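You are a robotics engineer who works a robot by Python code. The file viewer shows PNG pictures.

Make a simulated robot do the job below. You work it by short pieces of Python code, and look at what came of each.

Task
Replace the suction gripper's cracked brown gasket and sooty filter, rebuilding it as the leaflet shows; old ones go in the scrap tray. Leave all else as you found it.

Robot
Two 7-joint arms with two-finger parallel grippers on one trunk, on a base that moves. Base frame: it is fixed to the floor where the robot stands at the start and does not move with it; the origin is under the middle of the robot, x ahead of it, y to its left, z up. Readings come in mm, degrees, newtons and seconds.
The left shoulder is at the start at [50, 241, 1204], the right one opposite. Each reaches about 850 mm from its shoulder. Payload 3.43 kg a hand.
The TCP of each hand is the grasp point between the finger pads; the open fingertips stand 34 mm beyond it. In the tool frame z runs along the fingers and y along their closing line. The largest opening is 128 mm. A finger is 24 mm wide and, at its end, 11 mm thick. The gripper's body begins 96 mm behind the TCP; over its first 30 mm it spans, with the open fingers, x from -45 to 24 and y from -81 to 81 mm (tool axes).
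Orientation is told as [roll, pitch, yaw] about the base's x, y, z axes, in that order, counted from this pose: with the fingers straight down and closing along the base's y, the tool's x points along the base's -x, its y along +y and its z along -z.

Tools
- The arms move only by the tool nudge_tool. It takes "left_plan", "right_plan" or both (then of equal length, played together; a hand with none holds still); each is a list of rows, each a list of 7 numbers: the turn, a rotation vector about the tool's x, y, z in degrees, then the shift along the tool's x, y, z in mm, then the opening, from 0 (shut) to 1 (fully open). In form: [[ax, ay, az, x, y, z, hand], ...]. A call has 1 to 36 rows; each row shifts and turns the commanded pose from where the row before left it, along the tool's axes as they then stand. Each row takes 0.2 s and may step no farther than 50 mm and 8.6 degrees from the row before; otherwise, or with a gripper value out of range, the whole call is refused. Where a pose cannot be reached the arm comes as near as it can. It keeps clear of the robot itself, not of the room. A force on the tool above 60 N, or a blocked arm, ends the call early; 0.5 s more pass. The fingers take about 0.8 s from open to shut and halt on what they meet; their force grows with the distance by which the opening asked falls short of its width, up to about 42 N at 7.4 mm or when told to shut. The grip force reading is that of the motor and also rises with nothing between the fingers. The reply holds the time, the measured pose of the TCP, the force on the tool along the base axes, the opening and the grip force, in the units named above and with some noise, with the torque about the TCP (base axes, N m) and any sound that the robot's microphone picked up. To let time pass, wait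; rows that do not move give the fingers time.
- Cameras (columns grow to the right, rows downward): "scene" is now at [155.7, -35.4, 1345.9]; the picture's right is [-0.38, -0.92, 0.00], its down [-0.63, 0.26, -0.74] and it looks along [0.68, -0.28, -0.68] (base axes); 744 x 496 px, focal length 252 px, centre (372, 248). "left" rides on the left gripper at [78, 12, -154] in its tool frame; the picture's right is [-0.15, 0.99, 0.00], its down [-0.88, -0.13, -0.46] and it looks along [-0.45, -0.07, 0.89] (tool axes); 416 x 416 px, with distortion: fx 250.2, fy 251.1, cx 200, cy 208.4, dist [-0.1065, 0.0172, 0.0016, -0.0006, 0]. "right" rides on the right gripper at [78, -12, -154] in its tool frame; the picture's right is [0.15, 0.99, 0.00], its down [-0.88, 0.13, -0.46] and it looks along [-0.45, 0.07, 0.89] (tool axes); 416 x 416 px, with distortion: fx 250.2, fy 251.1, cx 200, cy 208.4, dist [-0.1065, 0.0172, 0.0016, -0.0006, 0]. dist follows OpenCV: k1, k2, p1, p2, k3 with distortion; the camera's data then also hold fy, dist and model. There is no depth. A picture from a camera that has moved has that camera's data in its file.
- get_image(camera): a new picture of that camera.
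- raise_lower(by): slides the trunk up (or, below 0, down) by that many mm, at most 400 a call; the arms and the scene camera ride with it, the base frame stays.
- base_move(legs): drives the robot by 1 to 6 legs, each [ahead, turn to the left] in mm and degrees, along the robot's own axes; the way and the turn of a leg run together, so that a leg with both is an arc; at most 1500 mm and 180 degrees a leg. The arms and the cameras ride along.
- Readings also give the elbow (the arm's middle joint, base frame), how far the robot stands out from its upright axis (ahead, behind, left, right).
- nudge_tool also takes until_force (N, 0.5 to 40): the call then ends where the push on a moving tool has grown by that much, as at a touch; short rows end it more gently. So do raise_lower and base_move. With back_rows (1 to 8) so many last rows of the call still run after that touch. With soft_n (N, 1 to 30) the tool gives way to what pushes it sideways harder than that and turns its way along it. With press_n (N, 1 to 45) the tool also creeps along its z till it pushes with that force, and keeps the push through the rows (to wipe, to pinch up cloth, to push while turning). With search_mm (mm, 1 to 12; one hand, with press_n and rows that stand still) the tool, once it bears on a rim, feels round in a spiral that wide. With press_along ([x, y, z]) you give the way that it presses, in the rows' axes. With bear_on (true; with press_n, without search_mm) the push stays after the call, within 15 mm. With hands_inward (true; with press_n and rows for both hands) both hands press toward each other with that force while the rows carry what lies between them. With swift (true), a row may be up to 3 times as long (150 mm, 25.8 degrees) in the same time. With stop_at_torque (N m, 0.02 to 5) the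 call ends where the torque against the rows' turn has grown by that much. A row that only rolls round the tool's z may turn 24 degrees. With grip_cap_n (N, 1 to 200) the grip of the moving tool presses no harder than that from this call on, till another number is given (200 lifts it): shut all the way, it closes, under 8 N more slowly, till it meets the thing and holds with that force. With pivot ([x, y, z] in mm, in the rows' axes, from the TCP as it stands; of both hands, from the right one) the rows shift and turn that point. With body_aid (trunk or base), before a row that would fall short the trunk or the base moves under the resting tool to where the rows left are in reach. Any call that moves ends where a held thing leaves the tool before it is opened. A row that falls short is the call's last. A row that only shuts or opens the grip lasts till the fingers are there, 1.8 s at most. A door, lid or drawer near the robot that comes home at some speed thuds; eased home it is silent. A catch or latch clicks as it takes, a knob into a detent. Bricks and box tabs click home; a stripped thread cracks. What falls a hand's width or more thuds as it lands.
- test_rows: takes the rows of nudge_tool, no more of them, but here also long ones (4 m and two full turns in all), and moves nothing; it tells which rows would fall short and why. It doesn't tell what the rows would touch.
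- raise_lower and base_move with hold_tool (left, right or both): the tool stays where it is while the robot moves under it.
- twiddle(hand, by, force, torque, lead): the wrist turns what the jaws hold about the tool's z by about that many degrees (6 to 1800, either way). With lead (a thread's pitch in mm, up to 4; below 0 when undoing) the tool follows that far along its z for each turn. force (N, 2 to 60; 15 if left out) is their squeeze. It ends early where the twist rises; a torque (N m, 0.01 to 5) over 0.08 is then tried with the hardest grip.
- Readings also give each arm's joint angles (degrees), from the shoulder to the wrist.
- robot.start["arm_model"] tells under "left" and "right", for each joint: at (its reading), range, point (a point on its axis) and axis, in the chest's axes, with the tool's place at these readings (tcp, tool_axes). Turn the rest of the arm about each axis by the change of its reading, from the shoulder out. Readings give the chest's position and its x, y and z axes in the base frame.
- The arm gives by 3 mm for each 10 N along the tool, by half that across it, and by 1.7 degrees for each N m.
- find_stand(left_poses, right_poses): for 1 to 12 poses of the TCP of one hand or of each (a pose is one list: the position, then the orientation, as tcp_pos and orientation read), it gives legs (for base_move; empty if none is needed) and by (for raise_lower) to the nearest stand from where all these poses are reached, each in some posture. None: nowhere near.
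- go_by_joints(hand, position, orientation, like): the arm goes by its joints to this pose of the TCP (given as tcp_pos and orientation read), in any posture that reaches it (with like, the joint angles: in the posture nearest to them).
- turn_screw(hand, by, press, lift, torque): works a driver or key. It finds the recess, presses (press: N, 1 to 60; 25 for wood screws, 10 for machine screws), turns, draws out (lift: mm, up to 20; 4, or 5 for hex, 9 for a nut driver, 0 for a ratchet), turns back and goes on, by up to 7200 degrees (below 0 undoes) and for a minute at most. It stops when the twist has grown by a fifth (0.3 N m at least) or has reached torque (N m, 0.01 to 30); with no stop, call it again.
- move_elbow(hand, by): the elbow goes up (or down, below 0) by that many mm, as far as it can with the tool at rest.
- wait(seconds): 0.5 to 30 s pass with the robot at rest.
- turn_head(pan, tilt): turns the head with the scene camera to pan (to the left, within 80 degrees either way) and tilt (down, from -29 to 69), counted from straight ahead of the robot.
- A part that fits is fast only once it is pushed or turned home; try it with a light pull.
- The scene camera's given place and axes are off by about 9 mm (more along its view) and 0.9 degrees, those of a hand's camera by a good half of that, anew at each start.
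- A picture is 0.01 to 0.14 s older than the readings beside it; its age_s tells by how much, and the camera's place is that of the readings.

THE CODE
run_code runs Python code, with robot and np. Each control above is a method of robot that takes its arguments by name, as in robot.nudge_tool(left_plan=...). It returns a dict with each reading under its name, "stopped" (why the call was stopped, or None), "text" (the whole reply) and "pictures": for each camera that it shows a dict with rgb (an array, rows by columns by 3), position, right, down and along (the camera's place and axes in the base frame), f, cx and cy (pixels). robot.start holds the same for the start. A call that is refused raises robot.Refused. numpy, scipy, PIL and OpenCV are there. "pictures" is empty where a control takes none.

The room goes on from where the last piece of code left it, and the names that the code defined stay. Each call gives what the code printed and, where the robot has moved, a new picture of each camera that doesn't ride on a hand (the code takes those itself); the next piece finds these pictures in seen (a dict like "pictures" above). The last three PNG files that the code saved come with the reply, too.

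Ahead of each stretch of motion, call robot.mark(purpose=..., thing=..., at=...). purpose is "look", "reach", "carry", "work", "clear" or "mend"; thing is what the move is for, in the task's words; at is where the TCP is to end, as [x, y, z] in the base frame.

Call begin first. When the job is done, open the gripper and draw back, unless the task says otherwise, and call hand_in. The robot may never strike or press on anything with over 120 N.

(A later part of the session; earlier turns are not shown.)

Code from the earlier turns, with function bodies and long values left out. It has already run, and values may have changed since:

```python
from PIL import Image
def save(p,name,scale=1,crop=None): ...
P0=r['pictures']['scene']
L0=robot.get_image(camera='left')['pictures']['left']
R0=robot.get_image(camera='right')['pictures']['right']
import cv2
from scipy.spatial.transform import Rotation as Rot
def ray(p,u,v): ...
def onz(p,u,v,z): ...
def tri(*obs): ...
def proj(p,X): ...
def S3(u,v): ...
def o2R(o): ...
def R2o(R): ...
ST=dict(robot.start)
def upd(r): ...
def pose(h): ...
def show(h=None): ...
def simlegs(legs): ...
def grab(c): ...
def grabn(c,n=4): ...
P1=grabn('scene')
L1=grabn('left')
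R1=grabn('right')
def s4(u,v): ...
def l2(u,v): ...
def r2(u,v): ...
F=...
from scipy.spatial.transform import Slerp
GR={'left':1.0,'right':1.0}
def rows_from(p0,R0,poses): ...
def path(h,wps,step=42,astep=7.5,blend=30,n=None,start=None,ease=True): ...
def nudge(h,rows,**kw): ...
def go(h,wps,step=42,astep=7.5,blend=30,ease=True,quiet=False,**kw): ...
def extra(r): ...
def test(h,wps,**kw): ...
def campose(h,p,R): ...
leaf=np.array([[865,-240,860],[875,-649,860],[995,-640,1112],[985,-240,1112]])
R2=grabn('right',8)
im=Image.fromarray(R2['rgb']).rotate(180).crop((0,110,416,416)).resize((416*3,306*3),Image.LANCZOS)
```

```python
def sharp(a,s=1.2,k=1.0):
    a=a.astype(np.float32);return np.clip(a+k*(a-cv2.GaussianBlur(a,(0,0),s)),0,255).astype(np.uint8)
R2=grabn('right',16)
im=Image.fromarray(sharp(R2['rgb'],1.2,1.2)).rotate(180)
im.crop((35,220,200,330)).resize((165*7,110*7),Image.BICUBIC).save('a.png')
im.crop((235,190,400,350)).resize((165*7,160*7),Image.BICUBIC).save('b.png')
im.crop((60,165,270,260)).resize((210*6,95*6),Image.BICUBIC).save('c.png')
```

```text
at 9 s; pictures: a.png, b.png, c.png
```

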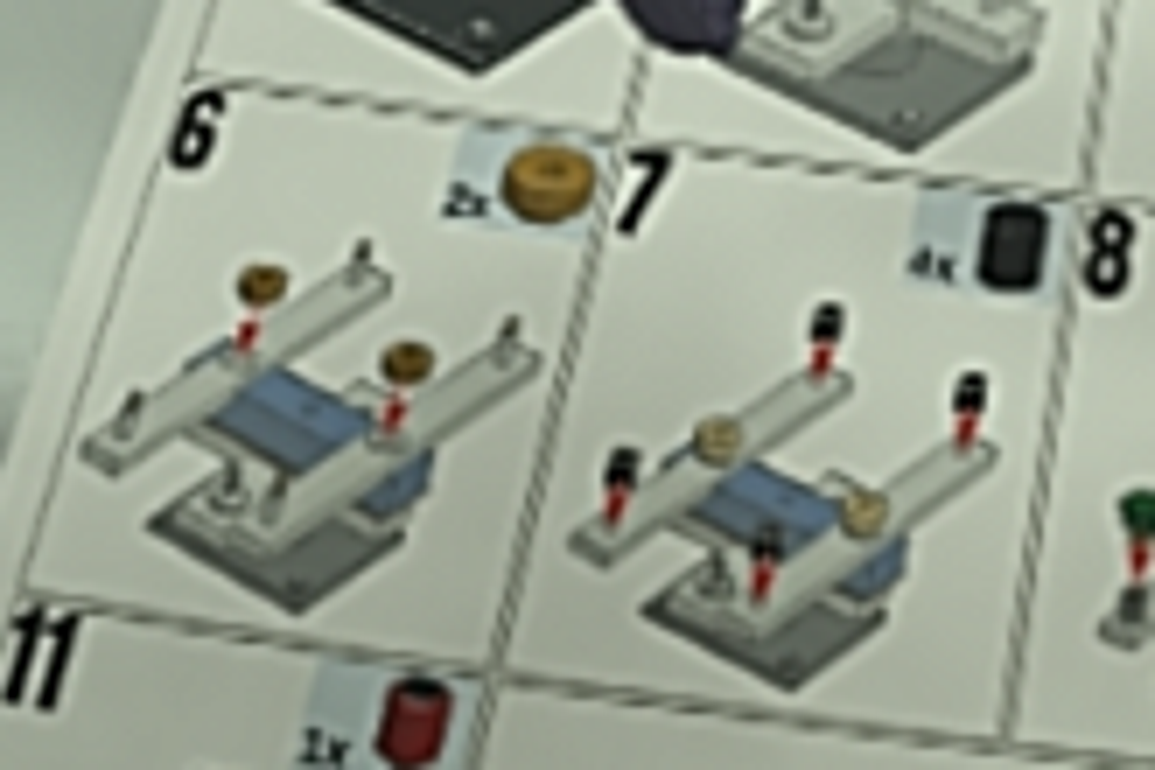

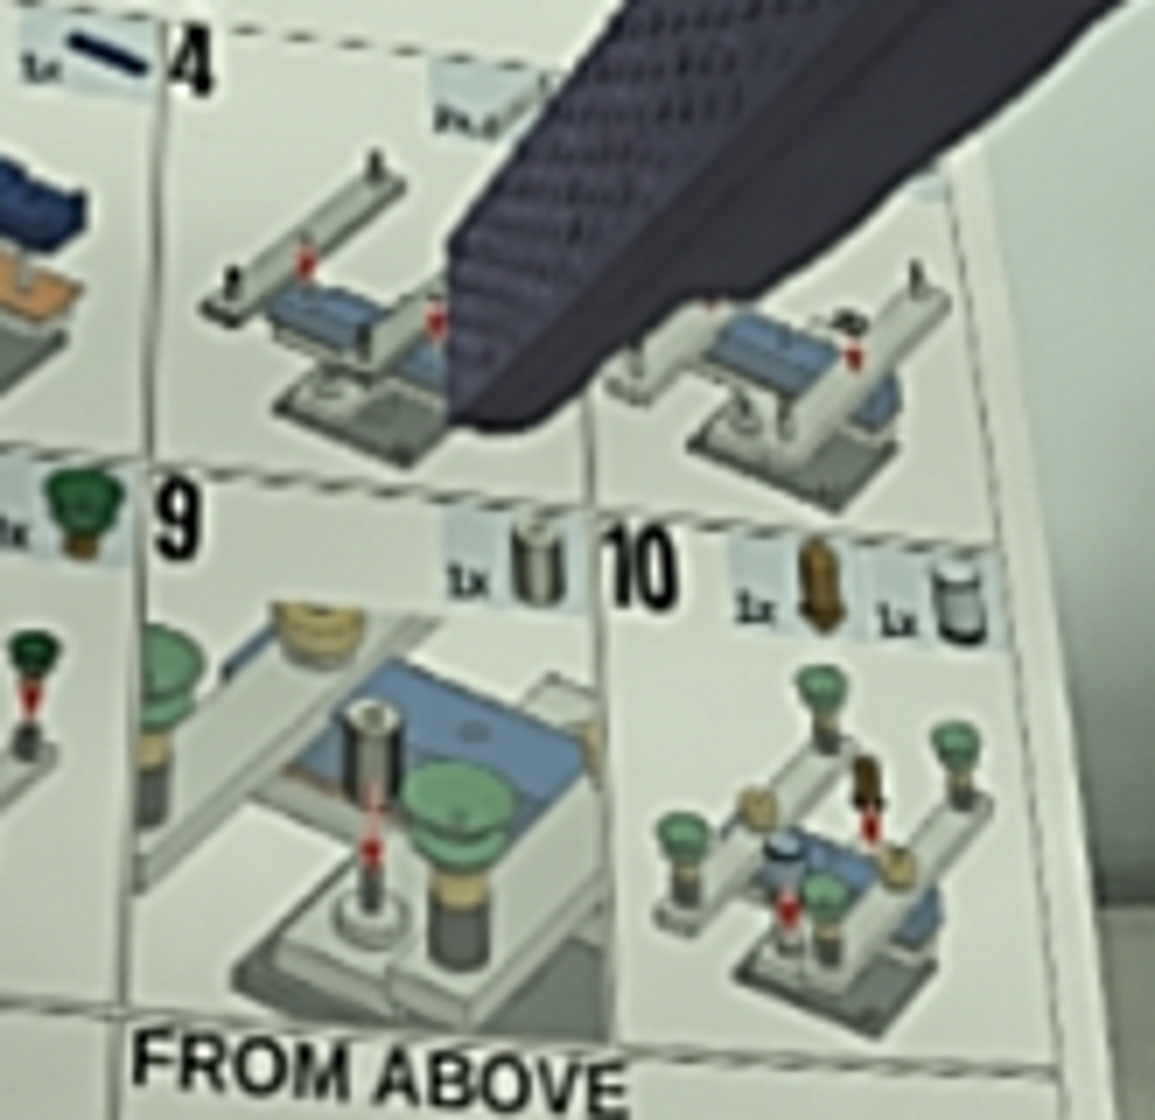

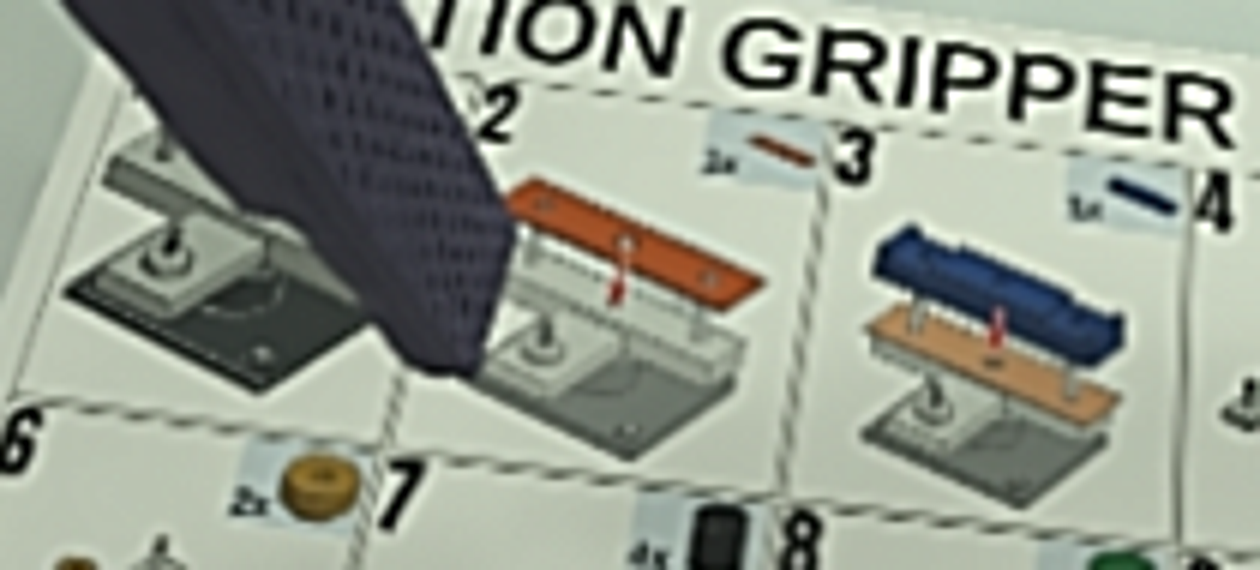

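```python
from PIL import ImageDraw
def zoom(p,box,sc,name,grid=10,sh=0.8,pts=None,gamma=None):
    a=np.asarray(p['rgb'])
    if sh: a=sharp(a,1.0,sh)
    if gamma: a=(255*(a/255.)**gamma).astype(np.uint8)
    x0,y0,x1,y1=[int(v) for v in box]
    im=Image.fromarray(a).crop((x0,y0,x1,y1)).resize(((x1-x0)*sc,(y1-y0)*sc),Image.BICUBIC)
    d=ImageDraw.Draw(im)
    if grid:
        for x in range(-(-x0//grid)*grid,x1,grid):
            X=(x-x0+.5)*sc;d.line([(X,0),(X,8)],fill=(255,255,0));d.text((X-8,9),str(x),fill=(255,255,0))
        for y in range(-(-y0//grid)*grid,y1,grid):
            Y=(y-y0+.5)*sc;d.line([(0,Y),(8,Y)],fill=(255,255,0));d.text((10,Y-5),str(y),fill=(255,255,0))
    if pts is not None:
        for u,v in np.atleast_2d(pts):
            X=(u-x0+.5)*sc;Y=(v-y0+.5)*sc;d.ellipse([X-1.5,Y-1.5,X+1.5,Y+1.5],fill=(255,0,255))
    if name: im.save(name)
    return im
def zc(box,sc,X,Y): return (box[0]+X/sc-.5,box[1]+Y/sc-.5)
P2=grabn('scene',12);L2=grabn('left',12)
zoom(P2,(365,230,555,385),6,'a.png')
zoom(P2,(260,235,405,420),6,'b.png')
zoom(L2,(0,0,190,250),5,'c.png')
```

```text
at 9 s; pictures: a.png, b.png, c.png
```

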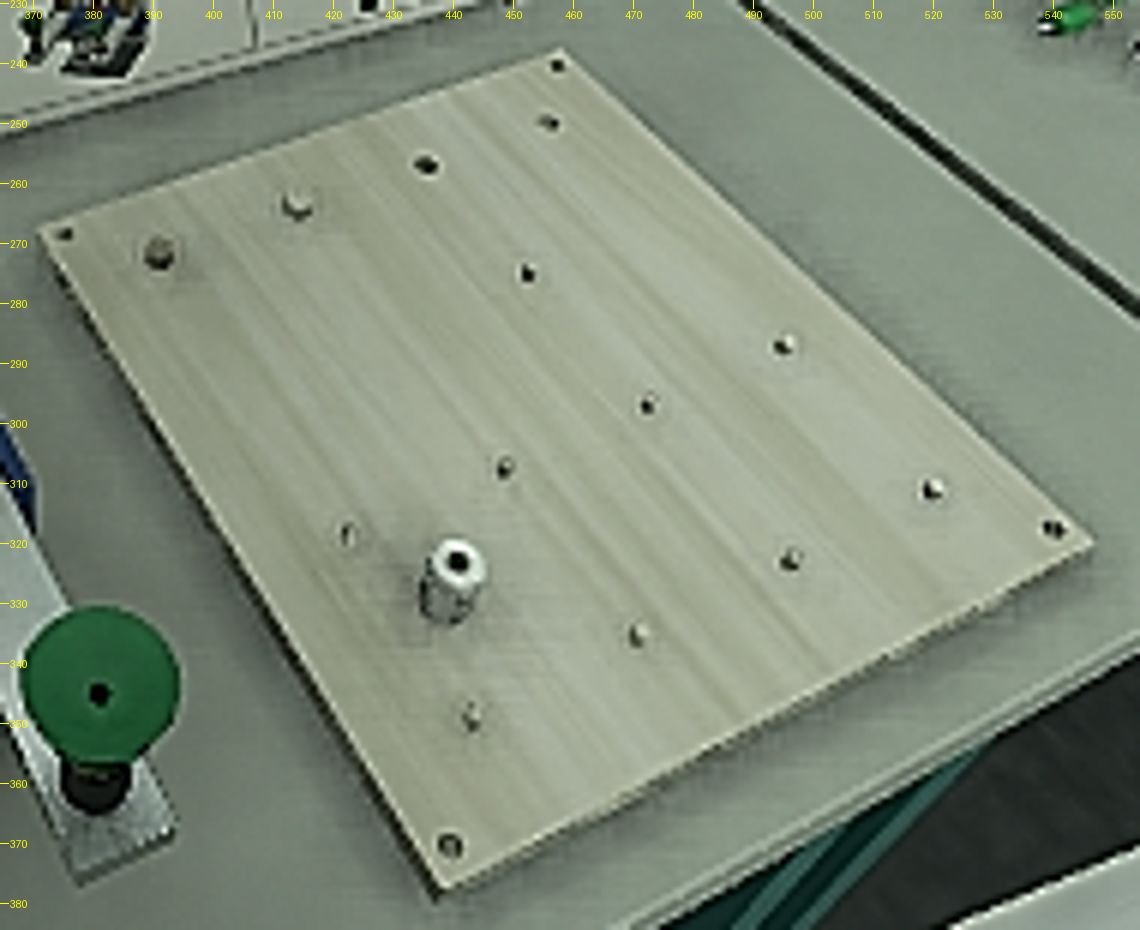

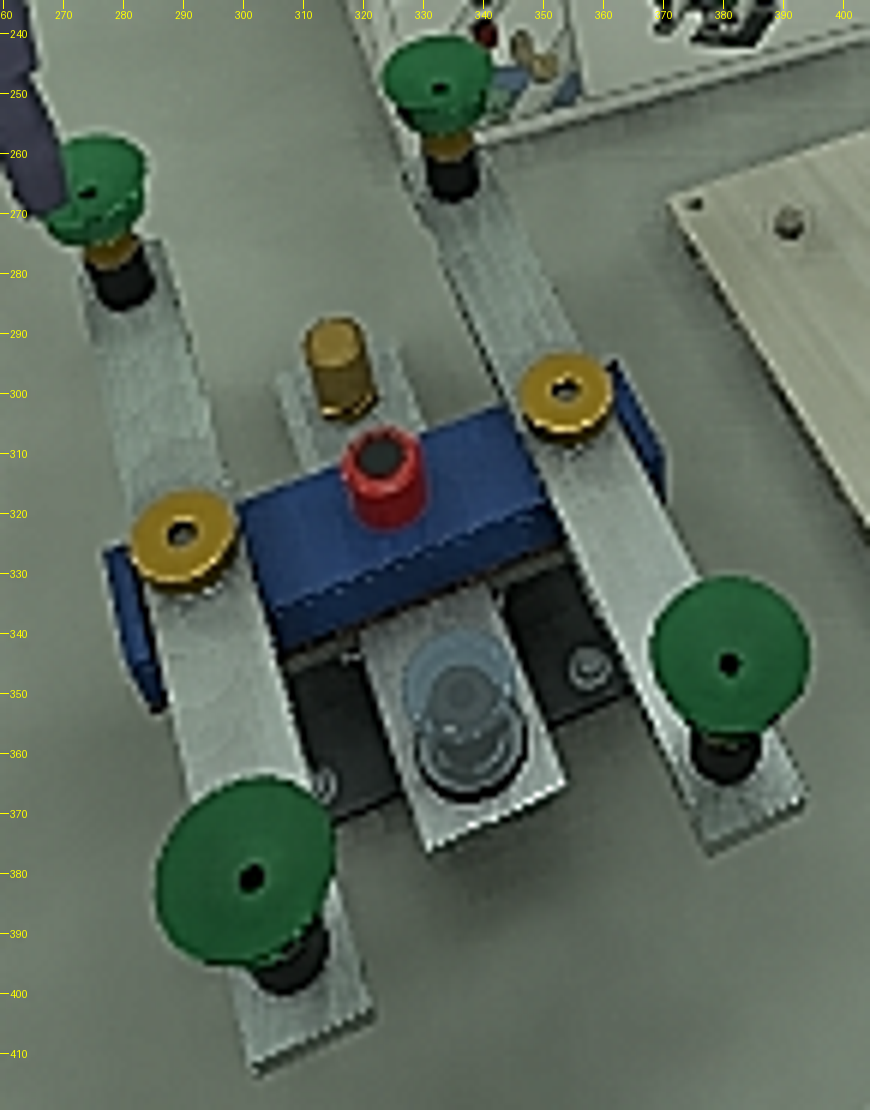

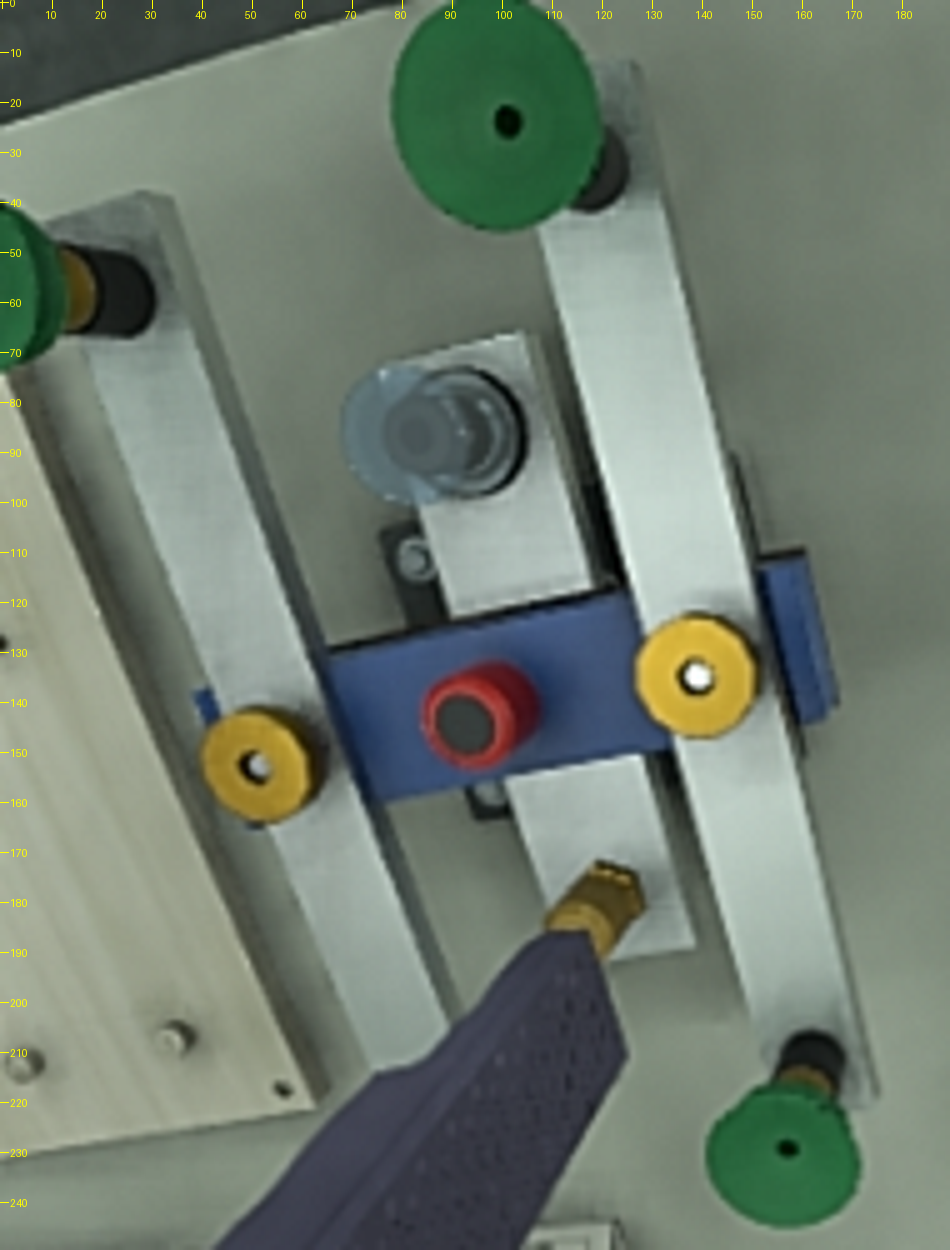

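```python
def go2(wl,wr,**kw):
    pk={k:kw.pop(k) for k in('step','astep','blend') if k in kw}
    n=max(len(path('left',wl,**pk)),len(path('right',wr,**pk)))
    a=path('left',wl,n=n,**pk);b=path('right',wr,n=n,**pk)
    r=upd(robot.nudge_tool(left_plan=a,right_plan=b,**kw));GR['left']=a[-1][6];GR['right']=b[-1][6];show();extra(r);return r
def aim(yaw,tilt):  # fingers lean by tilt toward the heading yaw
    return [0,-tilt,yaw]
asm=np.array([[520,-145,1000],[532,-262,1000],[738,-129,1000],[748,-250,1000],[630,-137,970],[640,-258,970],[577,-198,950]])
for p,o in [([600,0,1070],aim(-75,35)),([610,-10,1060],aim(-80,40)),([590,10,1080],aim(-70,30))]:
    c=campose('left',np.array(p),o2R(o));print(c['position'].round(),proj(c,asm).round().tolist())
    test('left',[(p,o,128)])
test('right',[([577,-200,1065],[0,0,4],60)])
```

```text
[ 572.  150. 1151.] [[118.0, 215.0], [135.0, 246.0], [281.0, 208.0], [258.0, 240.0], [201.0, 192.0], [197.0, 228.0], [162.0, 202.0]]
13 rows: left hand would fall short: row 11, 12 (row 11: joint 7 at its end (1 is at the shoulder); short by 7.0 mm and 6.0 degrees; another posture of the arm reaches the last pose; with body_aid the robot looks for a place from which the rows are in reach)
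[ 594.  148. 1128.] [[117.0, 212.0], [141.0, 238.0], [288.0, 196.0], [267.0, 227.0], [202.0, 183.0], [203.0, 217.0], [164.0, 193.0]]
13 rows: left hand would fall short: row 10, 11, 12, 13 (row 10: joint 7 at its end (1 is at the shoulder); short by 3.0 mm and 3.0 degrees; another posture of the arm reaches the last pose; with body_aid the robot looks for a place from which the rows are in reach)
[ 552.  150. 1174.] [[118.0, 219.0], [128.0, 254.0], [273.0, 221.0], [248.0, 254.0], [199.0, 202.0], [190.0, 240.0], [158.0, 211.0]]
12 rows: left hand would fall short: row 11, 12 (row 11: joint 7 at its end (1 is at the shoulder); short by 9.0 mm and 6.0 degrees; another posture of the arm reaches the last pose; with body_aid the robot looks for a place from which the rows are in reach)
10 rows: right hand would fall short: row 9, 10 (row 9: joint 1, 2 at its end (1 is at the shoulder); short by 40.0 mm and 7.0 degrees; another posture of the arm reaches the last pose; with body_aid the robot looks for a place from which the rows are in reach)
at 9 s; pictures: scene
```

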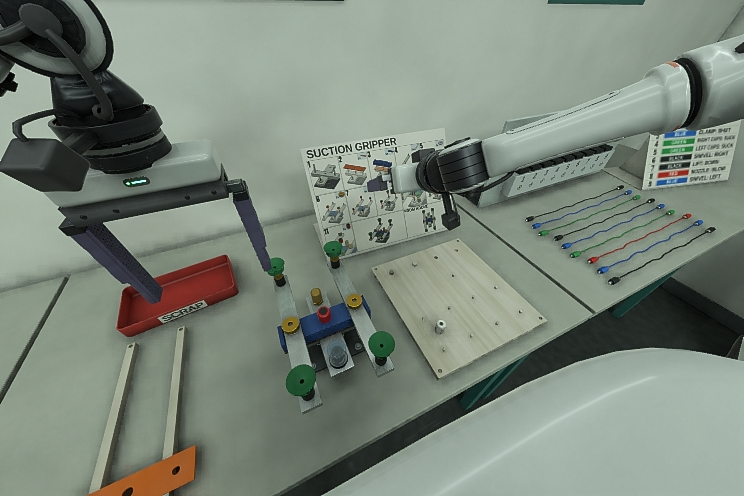

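```python
from scipy.optimize import least_squares
AM=robot.start['arm_model']
def fk(h,q,chest=None,pts=False):
    m=AM[h];R=np.eye(3);t=np.zeros(3);P=[]
    for i in range(7):
        a=np.array(m['axis'][i]);a/=np.linalg.norm(a);c=np.array(m['point'][i]);P.append(R@c+t)
        Ri=Rot.from_rotvec(a*np.radians(q[i]-m['at'][i])).as_matrix()
        t=R@(c-Ri@c)+t;R=R@Ri
    p=R@np.array(m['tcp'])+t;T=R@np.array(m['tool_axes']).T
    cp=np.array(ST['chest position']) if chest is None else chest;C=np.array(ST['chest axes']).T
    if pts: return cp+C@p,C@T,[cp+C@x for x in P]
    return cp+C@p,C@T
def ik(h,p,o,q0,w=0.02,mid=0.0,chest=None):
    R=o if np.shape(o)==(3,3) else o2R(o);rg=np.array(AM[h]['range']);q0=np.clip(q0,rg[:,0]+.1,rg[:,1]-.1)
    def f(q):
        a,b=fk(h,q,chest);return np.r_[a-p,5*Rot.from_matrix(b.T@R).as_rotvec(degrees=True),w*(q-q0),mid*((q-rg.mean(1))/(rg[:,1]-rg[:,0])*2)**3]
    s=least_squares(f,q0,bounds=(rg[:,0],rg[:,1]));return s.x,np.linalg.norm(s.fun[:6])
for h in('left','right'):
    p,R=fk(h,ST[h+'_joint angles']);print(p.round(1),R2o(R).round(1),ST[h+'_tcp_pos'])
rng=np.random.default_rng(0)
rg=np.array(AM['right']['range'])
for tgt in ([577,-200,1065],):
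    sols=[]
    for i in range(30):
        q,e=ik('right',np.array(tgt),[0,0,4],rng.uniform(rg[:,0],rg[:,1]),w=0.002)
        if e<1: sols.append((q.round(),fk('right',q,pts=True)[2][3].round()))
    for q,e in sorted(sols,key=lambda s:s[1][2]): print(q,e)
```

```text
[ 661.2  -66.  1120.2] [-0.  -0.   1.5] [661.0, -64.7, 1120.7]
[ 832.2 -445.7 1077.4] [  0.  -58.1  -4.9] [831.5, -445.4, 1077.1]
[  83.   20.  -63.  115.   94. -115.   92.] [ 584. -472. 1173.]
[  83.   20.  -63.  115.   94. -115.   92.] [ 584. -472. 1173.]
[  83.   20.  -63.  115.   94. -115.   92.] [ 584. -472. 1173.]
[  86.   21.  -67.  115.   96. -112.   91.] [ 583. -479. 1189.]
[  87.   22.  -68.  115.   97. -110.   91.] [ 583. -482. 1196.]
[ 89.  22. -70. 115. -82. 108. -89.] [ 582. -484. 1203.]
[ 98.  25. -79. 115. -77. 100. -91.] [ 575. -496. 1246.]
[ 125.   24. -107.  115.  -62.   76.  -99.] [ 532. -491. 1363.]
at 9 s; pictures: none, as the robot has not moved
```

```python
qr=np.array(ST['right_joint angles']);ql=np.array(ST['left_joint angles'])
qB,e=ik('right',np.array([577,-200,1085]),[0,0,4],np.array([105,25,-85,115,-73,95,-92]));print(qB.round(),e)
def jpath(h,a,b):
    for t in np.linspace(0,1,11):
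        p,R,P=fk(h,a+(b-a)*t,pts=True);print(round(t,1),p.round(),R[:,2].round(2),'cam',(p+R@[78,0,-154]).round(),'elb',P[3].round())
jpath('right',qr,qB)
q1,e=ik('right',np.array([700,-480,1110]),[0,-30,0],qr);print(q1.round(),e);jpath('right',q1,qB)
print('right coverage')
for p,y in [([577,-198,950],4),([640,-258,970],4),([630,-137,970],4),([585,-420,890],4),([690,-400,890],4),([755,-460,890],4),([755,-390,890],4),([620,-600,890],4)]:
    q,e=ik('right',np.array(p),[0,0,y],qB,w=.01,mid=1);print(p,y,q.round(),round(e,1))
print('left coverage')
for p,y in [([577,-198,950],4),([640,-258,970],4),([630,-137,970],4),([635,-198,950],94),([635,-198,950],-86),([513,125,900],92),([513,125,900],-88),([600,135,900],92),([740,140,900],92),([740,140,900],-88),([850,100,930],0),([850,100,930],90)]:
    q,e=ik('left',np.array(p),[0,0,y],ql,w=.01,mid=1);print(p,y,q.round(),round(e,1))
```

```text
[106.  25. -84. 113. -72.  96. -93.] 0.0003331450178667676
0.0 [ 832. -446. 1077.] [ 0.85 -0.07 -0.53] cam [ 661. -431. 1093.] elb [ 445. -617. 1343.]
0.1 [ 806. -566. 1102.] [ 0.8  -0.28 -0.53] cam [ 648. -500. 1119.] elb [ 384. -655. 1334.]
0.2 [ 765. -637. 1089.] [ 0.7  -0.36 -0.61] cam [ 627. -539. 1125.] elb [ 336. -682. 1300.]
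0.3 [ 733. -649. 1051.] [ 0.62 -0.3  -0.72] cam [ 612. -544. 1116.] elb [ 312. -697. 1249.]
0.4 [ 722. -605. 1011.] [ 0.56 -0.12 -0.82] cam [ 609. -519. 1108.] elb [ 316. -700. 1194.]
0.5 [ 724. -522.  991.] [ 0.49  0.11 -0.86] cam [ 613. -470. 1113.] elb [ 348. -690. 1148.]
0.6 [ 721. -420.  998.] [ 0.38  0.32 -0.87] cam [ 614. -407. 1133.] elb [ 399. -669. 1123.]
0.7 [ 701. -322. 1024.] [ 0.23  0.44 -0.87] cam [ 603. -342. 1164.] elb [ 459. -637. 1126.]
0.8 [ 661. -247. 1053.] [ 0.08  0.42 -0.9 ] cam [ 576. -284. 1198.] elb [ 514. -597. 1158.]
0.9 [ 615. -206. 1073.] [-0.01  0.27 -0.96] cam [ 539. -238. 1224.] elb [ 552. -550. 1213.]
1.0 [ 577. -200. 1085.] [ 0. -0. -1.] cam [ 499. -205. 1239.] elb [ 566. -498. 1284.]
[ -25.  109.   39.  122.  -90.   70. -132.] 0.014495393125286133
0.0 [ 700. -480. 1110.] [ 0.5  -0.   -0.87] cam [ 555. -480. 1204.] elb [ 356. -677. 1300.]
0.1 [ 683. -515. 1100.] [ 0.47  0.05 -0.88] cam [ 543. -504. 1200.] elb [ 325. -693. 1266.]
0.2 [ 671. -519. 1081.] [ 0.44  0.15 -0.88] cam [ 537. -510. 1190.] elb [ 313. -700. 1222.]
0.3 [ 666. -494. 1063.] [ 0.4   0.29 -0.87] cam [ 540. -500. 1180.] elb [ 321. -699. 1178.]
0.4 [ 666. -446. 1054.] [ 0.33  0.43 -0.84] cam [ 548. -474. 1177.] elb [ 347. -689. 1141.]
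0.5 [ 664. -385. 1056.] [ 0.23  0.54 -0.81] cam [ 557. -435. 1182.] elb [ 389. -671. 1118.]
0.6 [ 653. -320. 1066.] [ 0.11  0.59 -0.8 ] cam [ 562. -388. 1196.] elb [ 439. -647. 1115.]
0.7 [ 634. -263. 1078.] [-0.    0.56 -0.83] cam [ 558. -337. 1215.] elb [ 488. -616. 1133.]
0.8 [ 609. -221. 1085.] [-0.08  0.44 -0.9 ] cam [ 543. -286. 1231.] elb [ 530. -580. 1170.]
0.9 [ 588. -200. 1086.] [-0.08  0.25 -0.97] cam [ 522. -241. 1241.] elb [ 557. -540. 1222.]
1.0 [ 577. -200. 1085.] [ 0. -0. -1.] cam [ 499. -205. 1239.] elb [ 566. -498. 1284.]
right coverage
[577, -198, 950] 4 [  97.   25. -100.  118.  -88.   81.  -90.] 0.0
[640, -258, 970] 4 [  98.   35.  -99.  111.  -85.   84. -107.] 0.0
[630, -137, 970] 4 [ 99.  13. -99.  99. -83.  82. -98.] 0.0
[585, -420, 890] 4 [  83.   68.  -98.  126. -101.   80. -123.] 0.0
[690, -400, 890] 4 [  86.   53.  -99.  103.  -95.   79. -132.] 0.0
[755, -460, 890] 4 [  86.   51.  -98.   84.  -92.   79. -149.] 0.0
[755, -390, 890] 4 [  87.   43.  -99.   85.  -92.   79. -140.] 0.0
[620, -600, 890] 4 [  80.   84.  -93.  105.  -95.   78. -161.] 0.0
left coverage
[577, -198, 950] 4 [  99.    3. -101.  101.  -83.   78.  -81.] 0.0
[640, -258, 970] 4 [ 99.  -9. -99.  76. -79.  82. -95.] 0.0
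[630, -137, 970] 4 [ 101.   14. -102.  100.  -81.   79.  -93.] 0.0
[635, -198, 950] 94 [  99.    2. -103.   89.  -80.   78.   -3.] 0.0
[635, -198, 950] -86 [  94.    4.  -97.   96.  -90.   82. -172.] 30.6
[513, 125, 900] 92 [  84.   73. -100.  139. -103.   81.  -23.] 0.0
[513, 125, 900] -88 [ 121.   47. -147.  144. -110.   59. -172.] 50.1
[600, 135, 900] 92 [  88.   65. -101.  121.  -97.   80.  -33.] 0.0
[740, 140, 900] 92 [  90.   46. -102.   86.  -89.   78.  -50.] 0.0
[740, 140, 900] -88 [ 117.   32. -147.  114. -111.   46. -172.] 130.2
[850, 100, 930] 0 [  90.   21.  -99.   45.  -84.   83. -158.] 0.0
[850, 100, 930] 90 [  91.   21. -101.   45.  -82.   83.  -68.] 0.0
at 9 s; pictures: none, as the robot has not moved
```

```python
robot.mark(purpose='reach',thing='filter bowl',at=[577,-200,1100])
go2([([590,15,1095],aim(-50,22),128)],[([690,-480,1125],[0,-30,0],80)])
R3=grabn('right',6)
try:
    r=upd(robot.go_by_joints(hand='right',position=[577,-200,1100],orientation=[0,0,4],like=[float(v) for v in qB]));show();extra(r)
except robot.Refused as e: print('refused',e)
R4=grabn('right',8);L4=grabn('left',8);P4=grabn('scene',8)
zoom(R4,(0,0,416,300),3,'a.png',20);zoom(L4,(0,0,416,300),3,'b.png',20);zoom(R3,(0,0,416,300),3,'c.png',20)
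```

```text
left p [589.7, 13.7, 1095.7] o [-0.1, -22.3, -50.3] F [-0.1, 0.0, -0.7] T [0.02, 0.03, -0.01] gap 128.1 gf 0.2 q [105.9, 61.0, -82.3, 132.5, -77.7, 79.6, -157.9]
right p [688.0, -479.9, 1123.0] o [0.0, -30.1, -0.1] F [-0.7, 0.1, 0.5] T [-0.02, 0.0, -0.02] gap 80.2 gf 0.1 q [-4.8, 122.4, 15.0, 123.7, -79.6, 56.9, -133.8]
t 11.1 stopped None base [226.5, -151.6, 1.2] chest [228.9, -150.7, 1203.5]
  > left joints allow a turn about the tool's z of: [10.0, -330.0]
  > right joints allow a turn about the tool's z of: [320.0, -40.0]
left p [589.6, 13.8, 1095.6] o [-0.1, -22.3, -50.2] F [0.5, 0.0, -0.3] T [-0.02, -0.03, 0.0] gap 128.1 gf 0.1 q [108.3, 61.1, -85.0, 132.5, -77.2, 78.5, -158.1]
right p [576.3, -200.2, 1100.7] o [-0.1, 0.0, 3.8] F [0.5, 0.0, 0.0] T [0.01, 0.02, -0.01] gap 80.2 gf 0.0 q [108.5, 25.3, -84.2, 112.4, -69.2, 96.0, -93.2]
t 15.3 stopped None base [226.5, -151.6, 1.2] chest [228.8, -150.6, 1203.5]
at 15 s; pictures: scene, a.png, b.png, c.png
```

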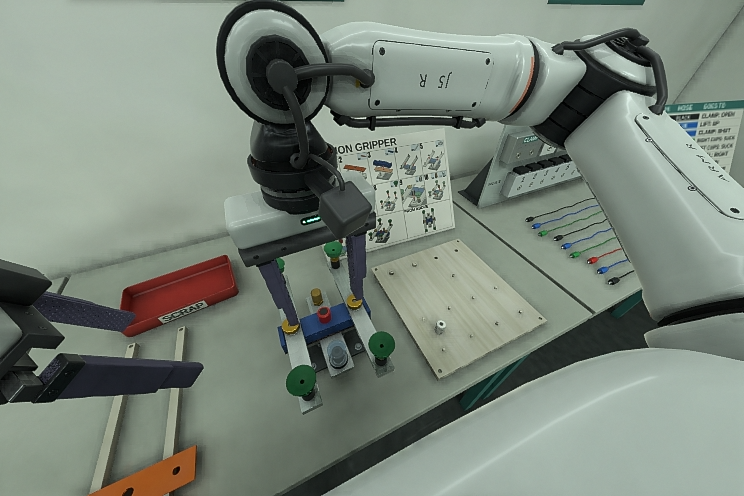

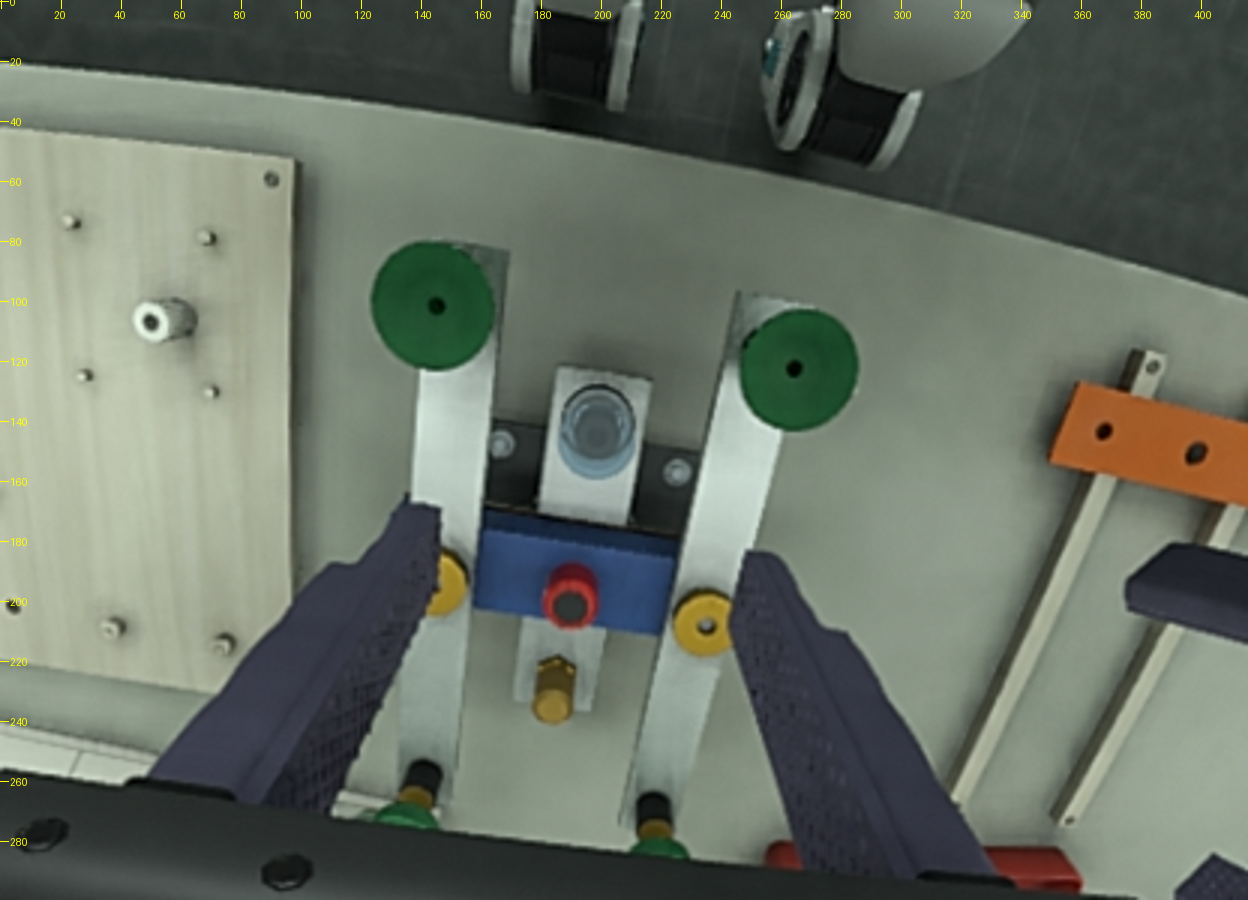

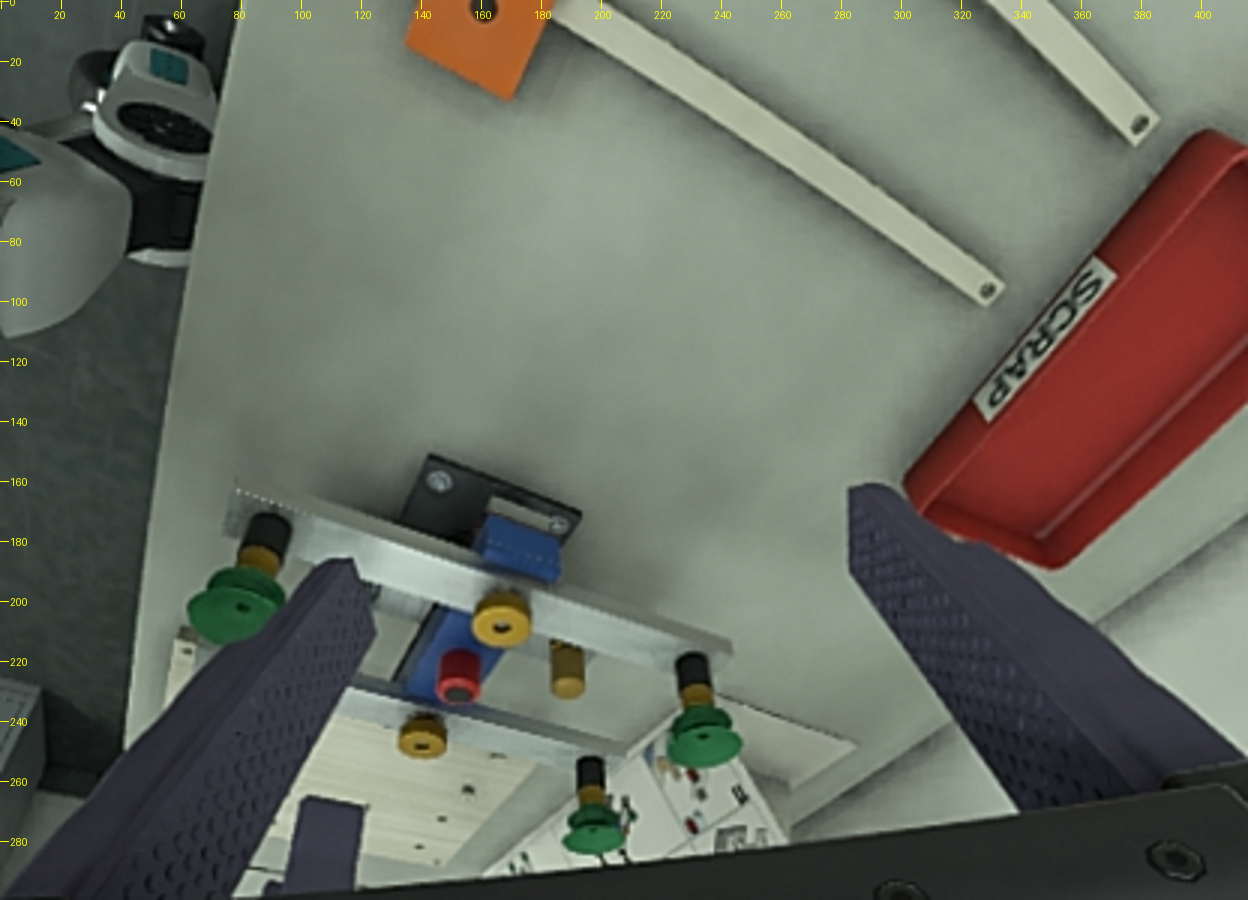

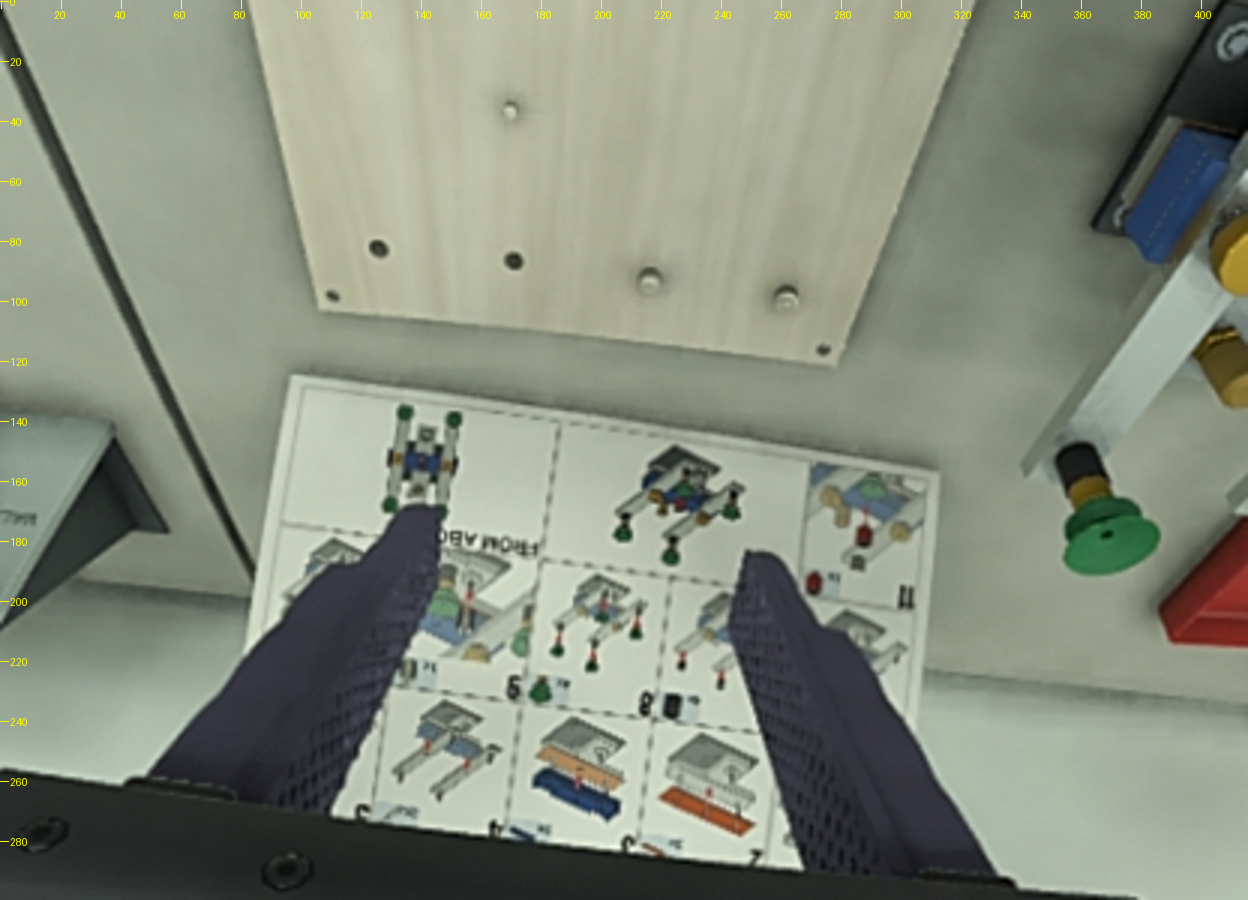

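```python
def blob(p,u,v,r=4,dark=True,ch=None,it=4):
    a=np.asarray(p['rgb']).astype(float);g=a.mean(2) if ch is None else ch(a)
    if not dark:g=-g
    for _ in range(it):
        x0,y0=int(round(u)),int(round(v));R=int(r)+2
        ys,xs=np.mgrid[max(0,y0-R):min(g.shape[0],y0+R+1),max(0,x0-R):min(g.shape[1],x0+R+1)]
        w=g[ys,xs];d=np.hypot(xs-u,ys-v)
        bg=np.percentile(w[(d>r-.8)&(d<=r+1)],35);lo=w[d<=r].min()
        k=np.clip((bg-w)/(bg-lo+1e-6)-.25,0,.5)*(d<=r)
        if k.sum()<=0: break
        u,v=(k*xs).sum()/k.sum(),(k*ys).sum()/k.sum()
    return round(u,2),round(v,2)
V={'P0':('scene',P0),'L0':('left',L0),'R0':('right',R0),'P2':('scene',P2),'L2':('left',L2),'R1':('right',R1),'R3':('right',R3),'R4':('right',R4),'L4':('left',L4)}
OB=[]
def ob(view,name,u,v,r=0,w=1.):
    if r: u,v=blob(V[view][1],u,v,r)
    OB[:]=[o for o in OB if o[:2]!=(view,name)];OB.append((view,name,u,v,w))
def z3(X,Y): return X/3-.5,Y/3-.5
def z2(X,Y): return X/2-.5,Y/2-.5
for n,(X,Y),r in [('cFR',(437,306),5),('cFL',(794,368),5),('red',(570,606),7),('g1',(1104,431),5),('g2',(1196,453),6),('bFL',(271,178),4),('filt',(151,321),4),('rRn',(1152,366),3),('rLf',(1070,820),3),('h2',(13,606),4)]: ob('R4',n,*z3(X,Y),r)
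ob('R4','sFR',*z3(501,443));ob('R4','sFL',*z3(677,471))
for n,(X,Y),r in [('cFL',(242,607),3.5),('red',(457,693),5),('rRf',(988,291),4),('rLf',(1140,124),5),('h2',(413,825),3),('bFL',(187,650),3)]: ob('L4',n,*z3(X,Y),r)
OB[:]=[o for o in OB if o[:2]!=('L4','h2')]
ob('L4','sFL',*z3(439,481));ob('L4','sBL',*z3(558,523))
for n,(X,Y),r in [('h1',(378,248),5),('h2',(514,260),5),('bBR',(332,296),4),('bBL',(823,349),4),('cBR',(1107,534),4)]: ob('R3',n,*z3(X,Y),r)
ob('R3','sFR',*z3(1235,41),w=.5)
for n,(X,Y),r in [('cFL',(203,48),5),('cBL',(315,459),4),('red',(187,288),7),('g1',(568,48),5),('g2',(652,37),6),('g3',(733,29),5),('bBL',(113,435),3),('rLf',(692,366),3)]: ob('L2',n,*z2(X,Y),r)
ob('L2','sFR',82.6,111)
for n,(X,Y),r in [('cFL',(740,356),4),('cFR',(564,329),4),('filt',(324,308),3.5),('bFL',(393,222),4),('bFR',(66,188),4),('bBL',(361,509),3),('h2',(197,466),4)]: ob('R1',n,*z2(X,Y),r)
for n,(u,v),r in [('cFL',(301.5,380.8),4),('cFR',(381,345),4),('cBL',(274,266.5),3),('cBR',(332.6,249),3),('red',(322.6,310.7),4),('filt',(440.7,323),3),('bFL',(439.3,370.3),3.5),('bFR',(540,317.5),3),('bBL',(375.3,268.5),2.5),('bBR',(457.3,240.3),2.5),('h1',(455.8,250),3),('h2',(435.4,257),3.5),('g1',(175.5,470.5),6)]: ob('P2',n,u,v,r)
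ob('P2','sFR',357.6,345.7)
for n,(X,Y),r in [('g1',(408,369),4),('g2',(476,356),5),('g3',(546,344),4),('rRn',(417,322),3),('rLn',(524,303),3)]: ob('L0',n,*z2(X,Y),r,w=.5)
for n,(X,Y),r in [('g1',(305,706),4),('g2',(218,738),4.5),('g3',(125,772),4),('rRn',(291,758),3),('rLn',(152,813),3)]: ob('P0',n,160+X/3-.5,80+Y/3-.5,r,w=.5)
CAL={c:np.zeros(6) for c in('scene','left','right')}
def cor(p,c,x=None):
    x=CAL[c] if x is None else x
    M=np.array([p['right'],p['down'],p['along']],float).T
    U,_,Vt=np.linalg.svd(M);M=U@Vt
    q=dict(p);q['position']=np.array(p['position'])+M@x[:3];M=M@Rot.from_rotvec(np.radians(x[3:6])).as_matrix()
    q['right'],q['down'],q['along']=M.T;return q
PT={}
def BA(verbose=True):
    names=sorted({o[1] for o in OB if sum(k[1]==o[1] for k in OB)>1});cams=['scene','left','right'];vs=list(V)
    X0=[tri(*[(cor(V[o[0]][1],V[o[0]][0]),o[2],o[3]) for o in OB if o[1]==n])[0] for n in names]
    obs=[o for o in OB if o[1] in names];nv=len(vs)
    def f(x):
        cs=x[:18].reshape(3,6);dv=x[18:18+6*nv].reshape(nv,6);X=x[18+6*nv:].reshape(-1,3);out=[]
        C={v:cor(V[v][1],None,cs[cams.index(V[v][0])]+dv[i]) for i,v in enumerate(vs)}
        for v,n,u,w_,w in obs: out+=list((proj(C[v],X[names.index(n)])-[u,w_])*w/.3)
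        out+=list((cs/np.array([[5,5,8,.6,.6,.6],[3,3,4,.35,.35,.35],[3,3,4,.35,.35,.35]])).ravel())
        out+=list((dv/np.array([.3,.3,.3,.06,.06,.06])).ravel())
        return np.array(out)
    s=least_squares(f,np.r_[np.concatenate([CAL[c] for c in cams]),np.zeros(6*nv),np.ravel(X0)],loss='soft_l1',f_scale=2,x_scale='jac')
    sd=np.sqrt(np.diag(np.linalg.inv(s.jac.T@s.jac)))
    for i,c in enumerate(cams): CAL[c]=s.x[6*i:6*i+6];print(c,CAL[c].round(2),'sd',sd[6*i:6*i+6].round(2))
    for i,n in enumerate(names):
        PT[n]=s.x[18+6*nv+3*i:][:3]
        if verbose: print(n,PT[n].round(1),sd[18+6*nv+3*i:][:3].round(1))
    res=s.fun[:2*len(obs)].reshape(-1,2)*.3
    print('rms',np.sqrt((res**2).mean()).round(2),[(o[0],o[1],r.round(1).tolist()) for o,r in zip(obs,res) if np.abs(r).max()>.7])
BA()
```

```text
scene [ 10.66  -0.43 -17.6   -0.64   0.82   0.52] sd [1.86 1.74 1.39 0.17 0.15 0.16]
left [-1.48 -1.46  8.79 -0.1  -0.2  -0.21] sd [1.21 1.38 1.47 0.16 0.14 0.14]
right [-0.06  0.14  0.04  0.31 -0.24 -0.15] sd [1.45 1.42 1.23 0.15 0.14 0.11]
bBL [ 781.2 -364.9  859.9] [1.3 1.5 2.2]
bBR [ 795.4 -636.5  858.3] [3.4 2.7 4.1]
bFL [ 496.1 -378.6  859.7] [1.1 1.7 2.1]
bFR [ 508.7 -649.3  860.8] [1.6 3.9 4.8]
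cBL [ 749.  -135.2  992.9] [1.4 1.2 2.4]
cBR [ 755.4 -254.9  992.4] [1.2 1.4 2. ]
cFL [ 519.7 -146.3  993.3] [0.9 1.2 1.7]
cFR [ 525.7 -266.2  992.8] [1.  1.4 1.7]
filt [ 568.1 -422.6  887.4] [1.2 1.7 2.2]
g1 [519.3  63.5 863.3] [1.1 1.3 2.1]
g2 [516.4 123.5 863.2] [1.2 1.4 2.2]
g3 [513.4 183.4 863.2] [1.2 1.5 2.4]
h1 [ 761.6 -606.8  860.2] [2.8 2.3 3.7]
h2 [ 759.4 -536.8  859.3] [1.9 1.8 2.6]
rLf [773.2 181.6 859.6] [1.4 1.2 2.6]
rLn [476.8 166.2 861.1] [2.4 1.9 5.1]
rRn [481.2  76.6 860.5] [1.2 1.4 2.2]
red [ 637.5 -200.8  962.1] [0.9 1.3 1.9]
sFL [ 596.2 -155.2  854.4] [1.  1.3 2.2]
sFR [ 601.  -250.8  856.2] [1.  1.4 2.1]
rms 0.09 []
at 15 s; pictures: none, as the robot has not moved
```

```python
zoom(R4,(130,110,260,250),8,'a.png',10)
zoom(L4,(70,145,250,265),7,'b.png',10)
zoom(R3,(335,0,416,170),7,'c.png',10,gamma=.7)
```

```text
at 15 s; pictures: a.png, b.png, c.png
```

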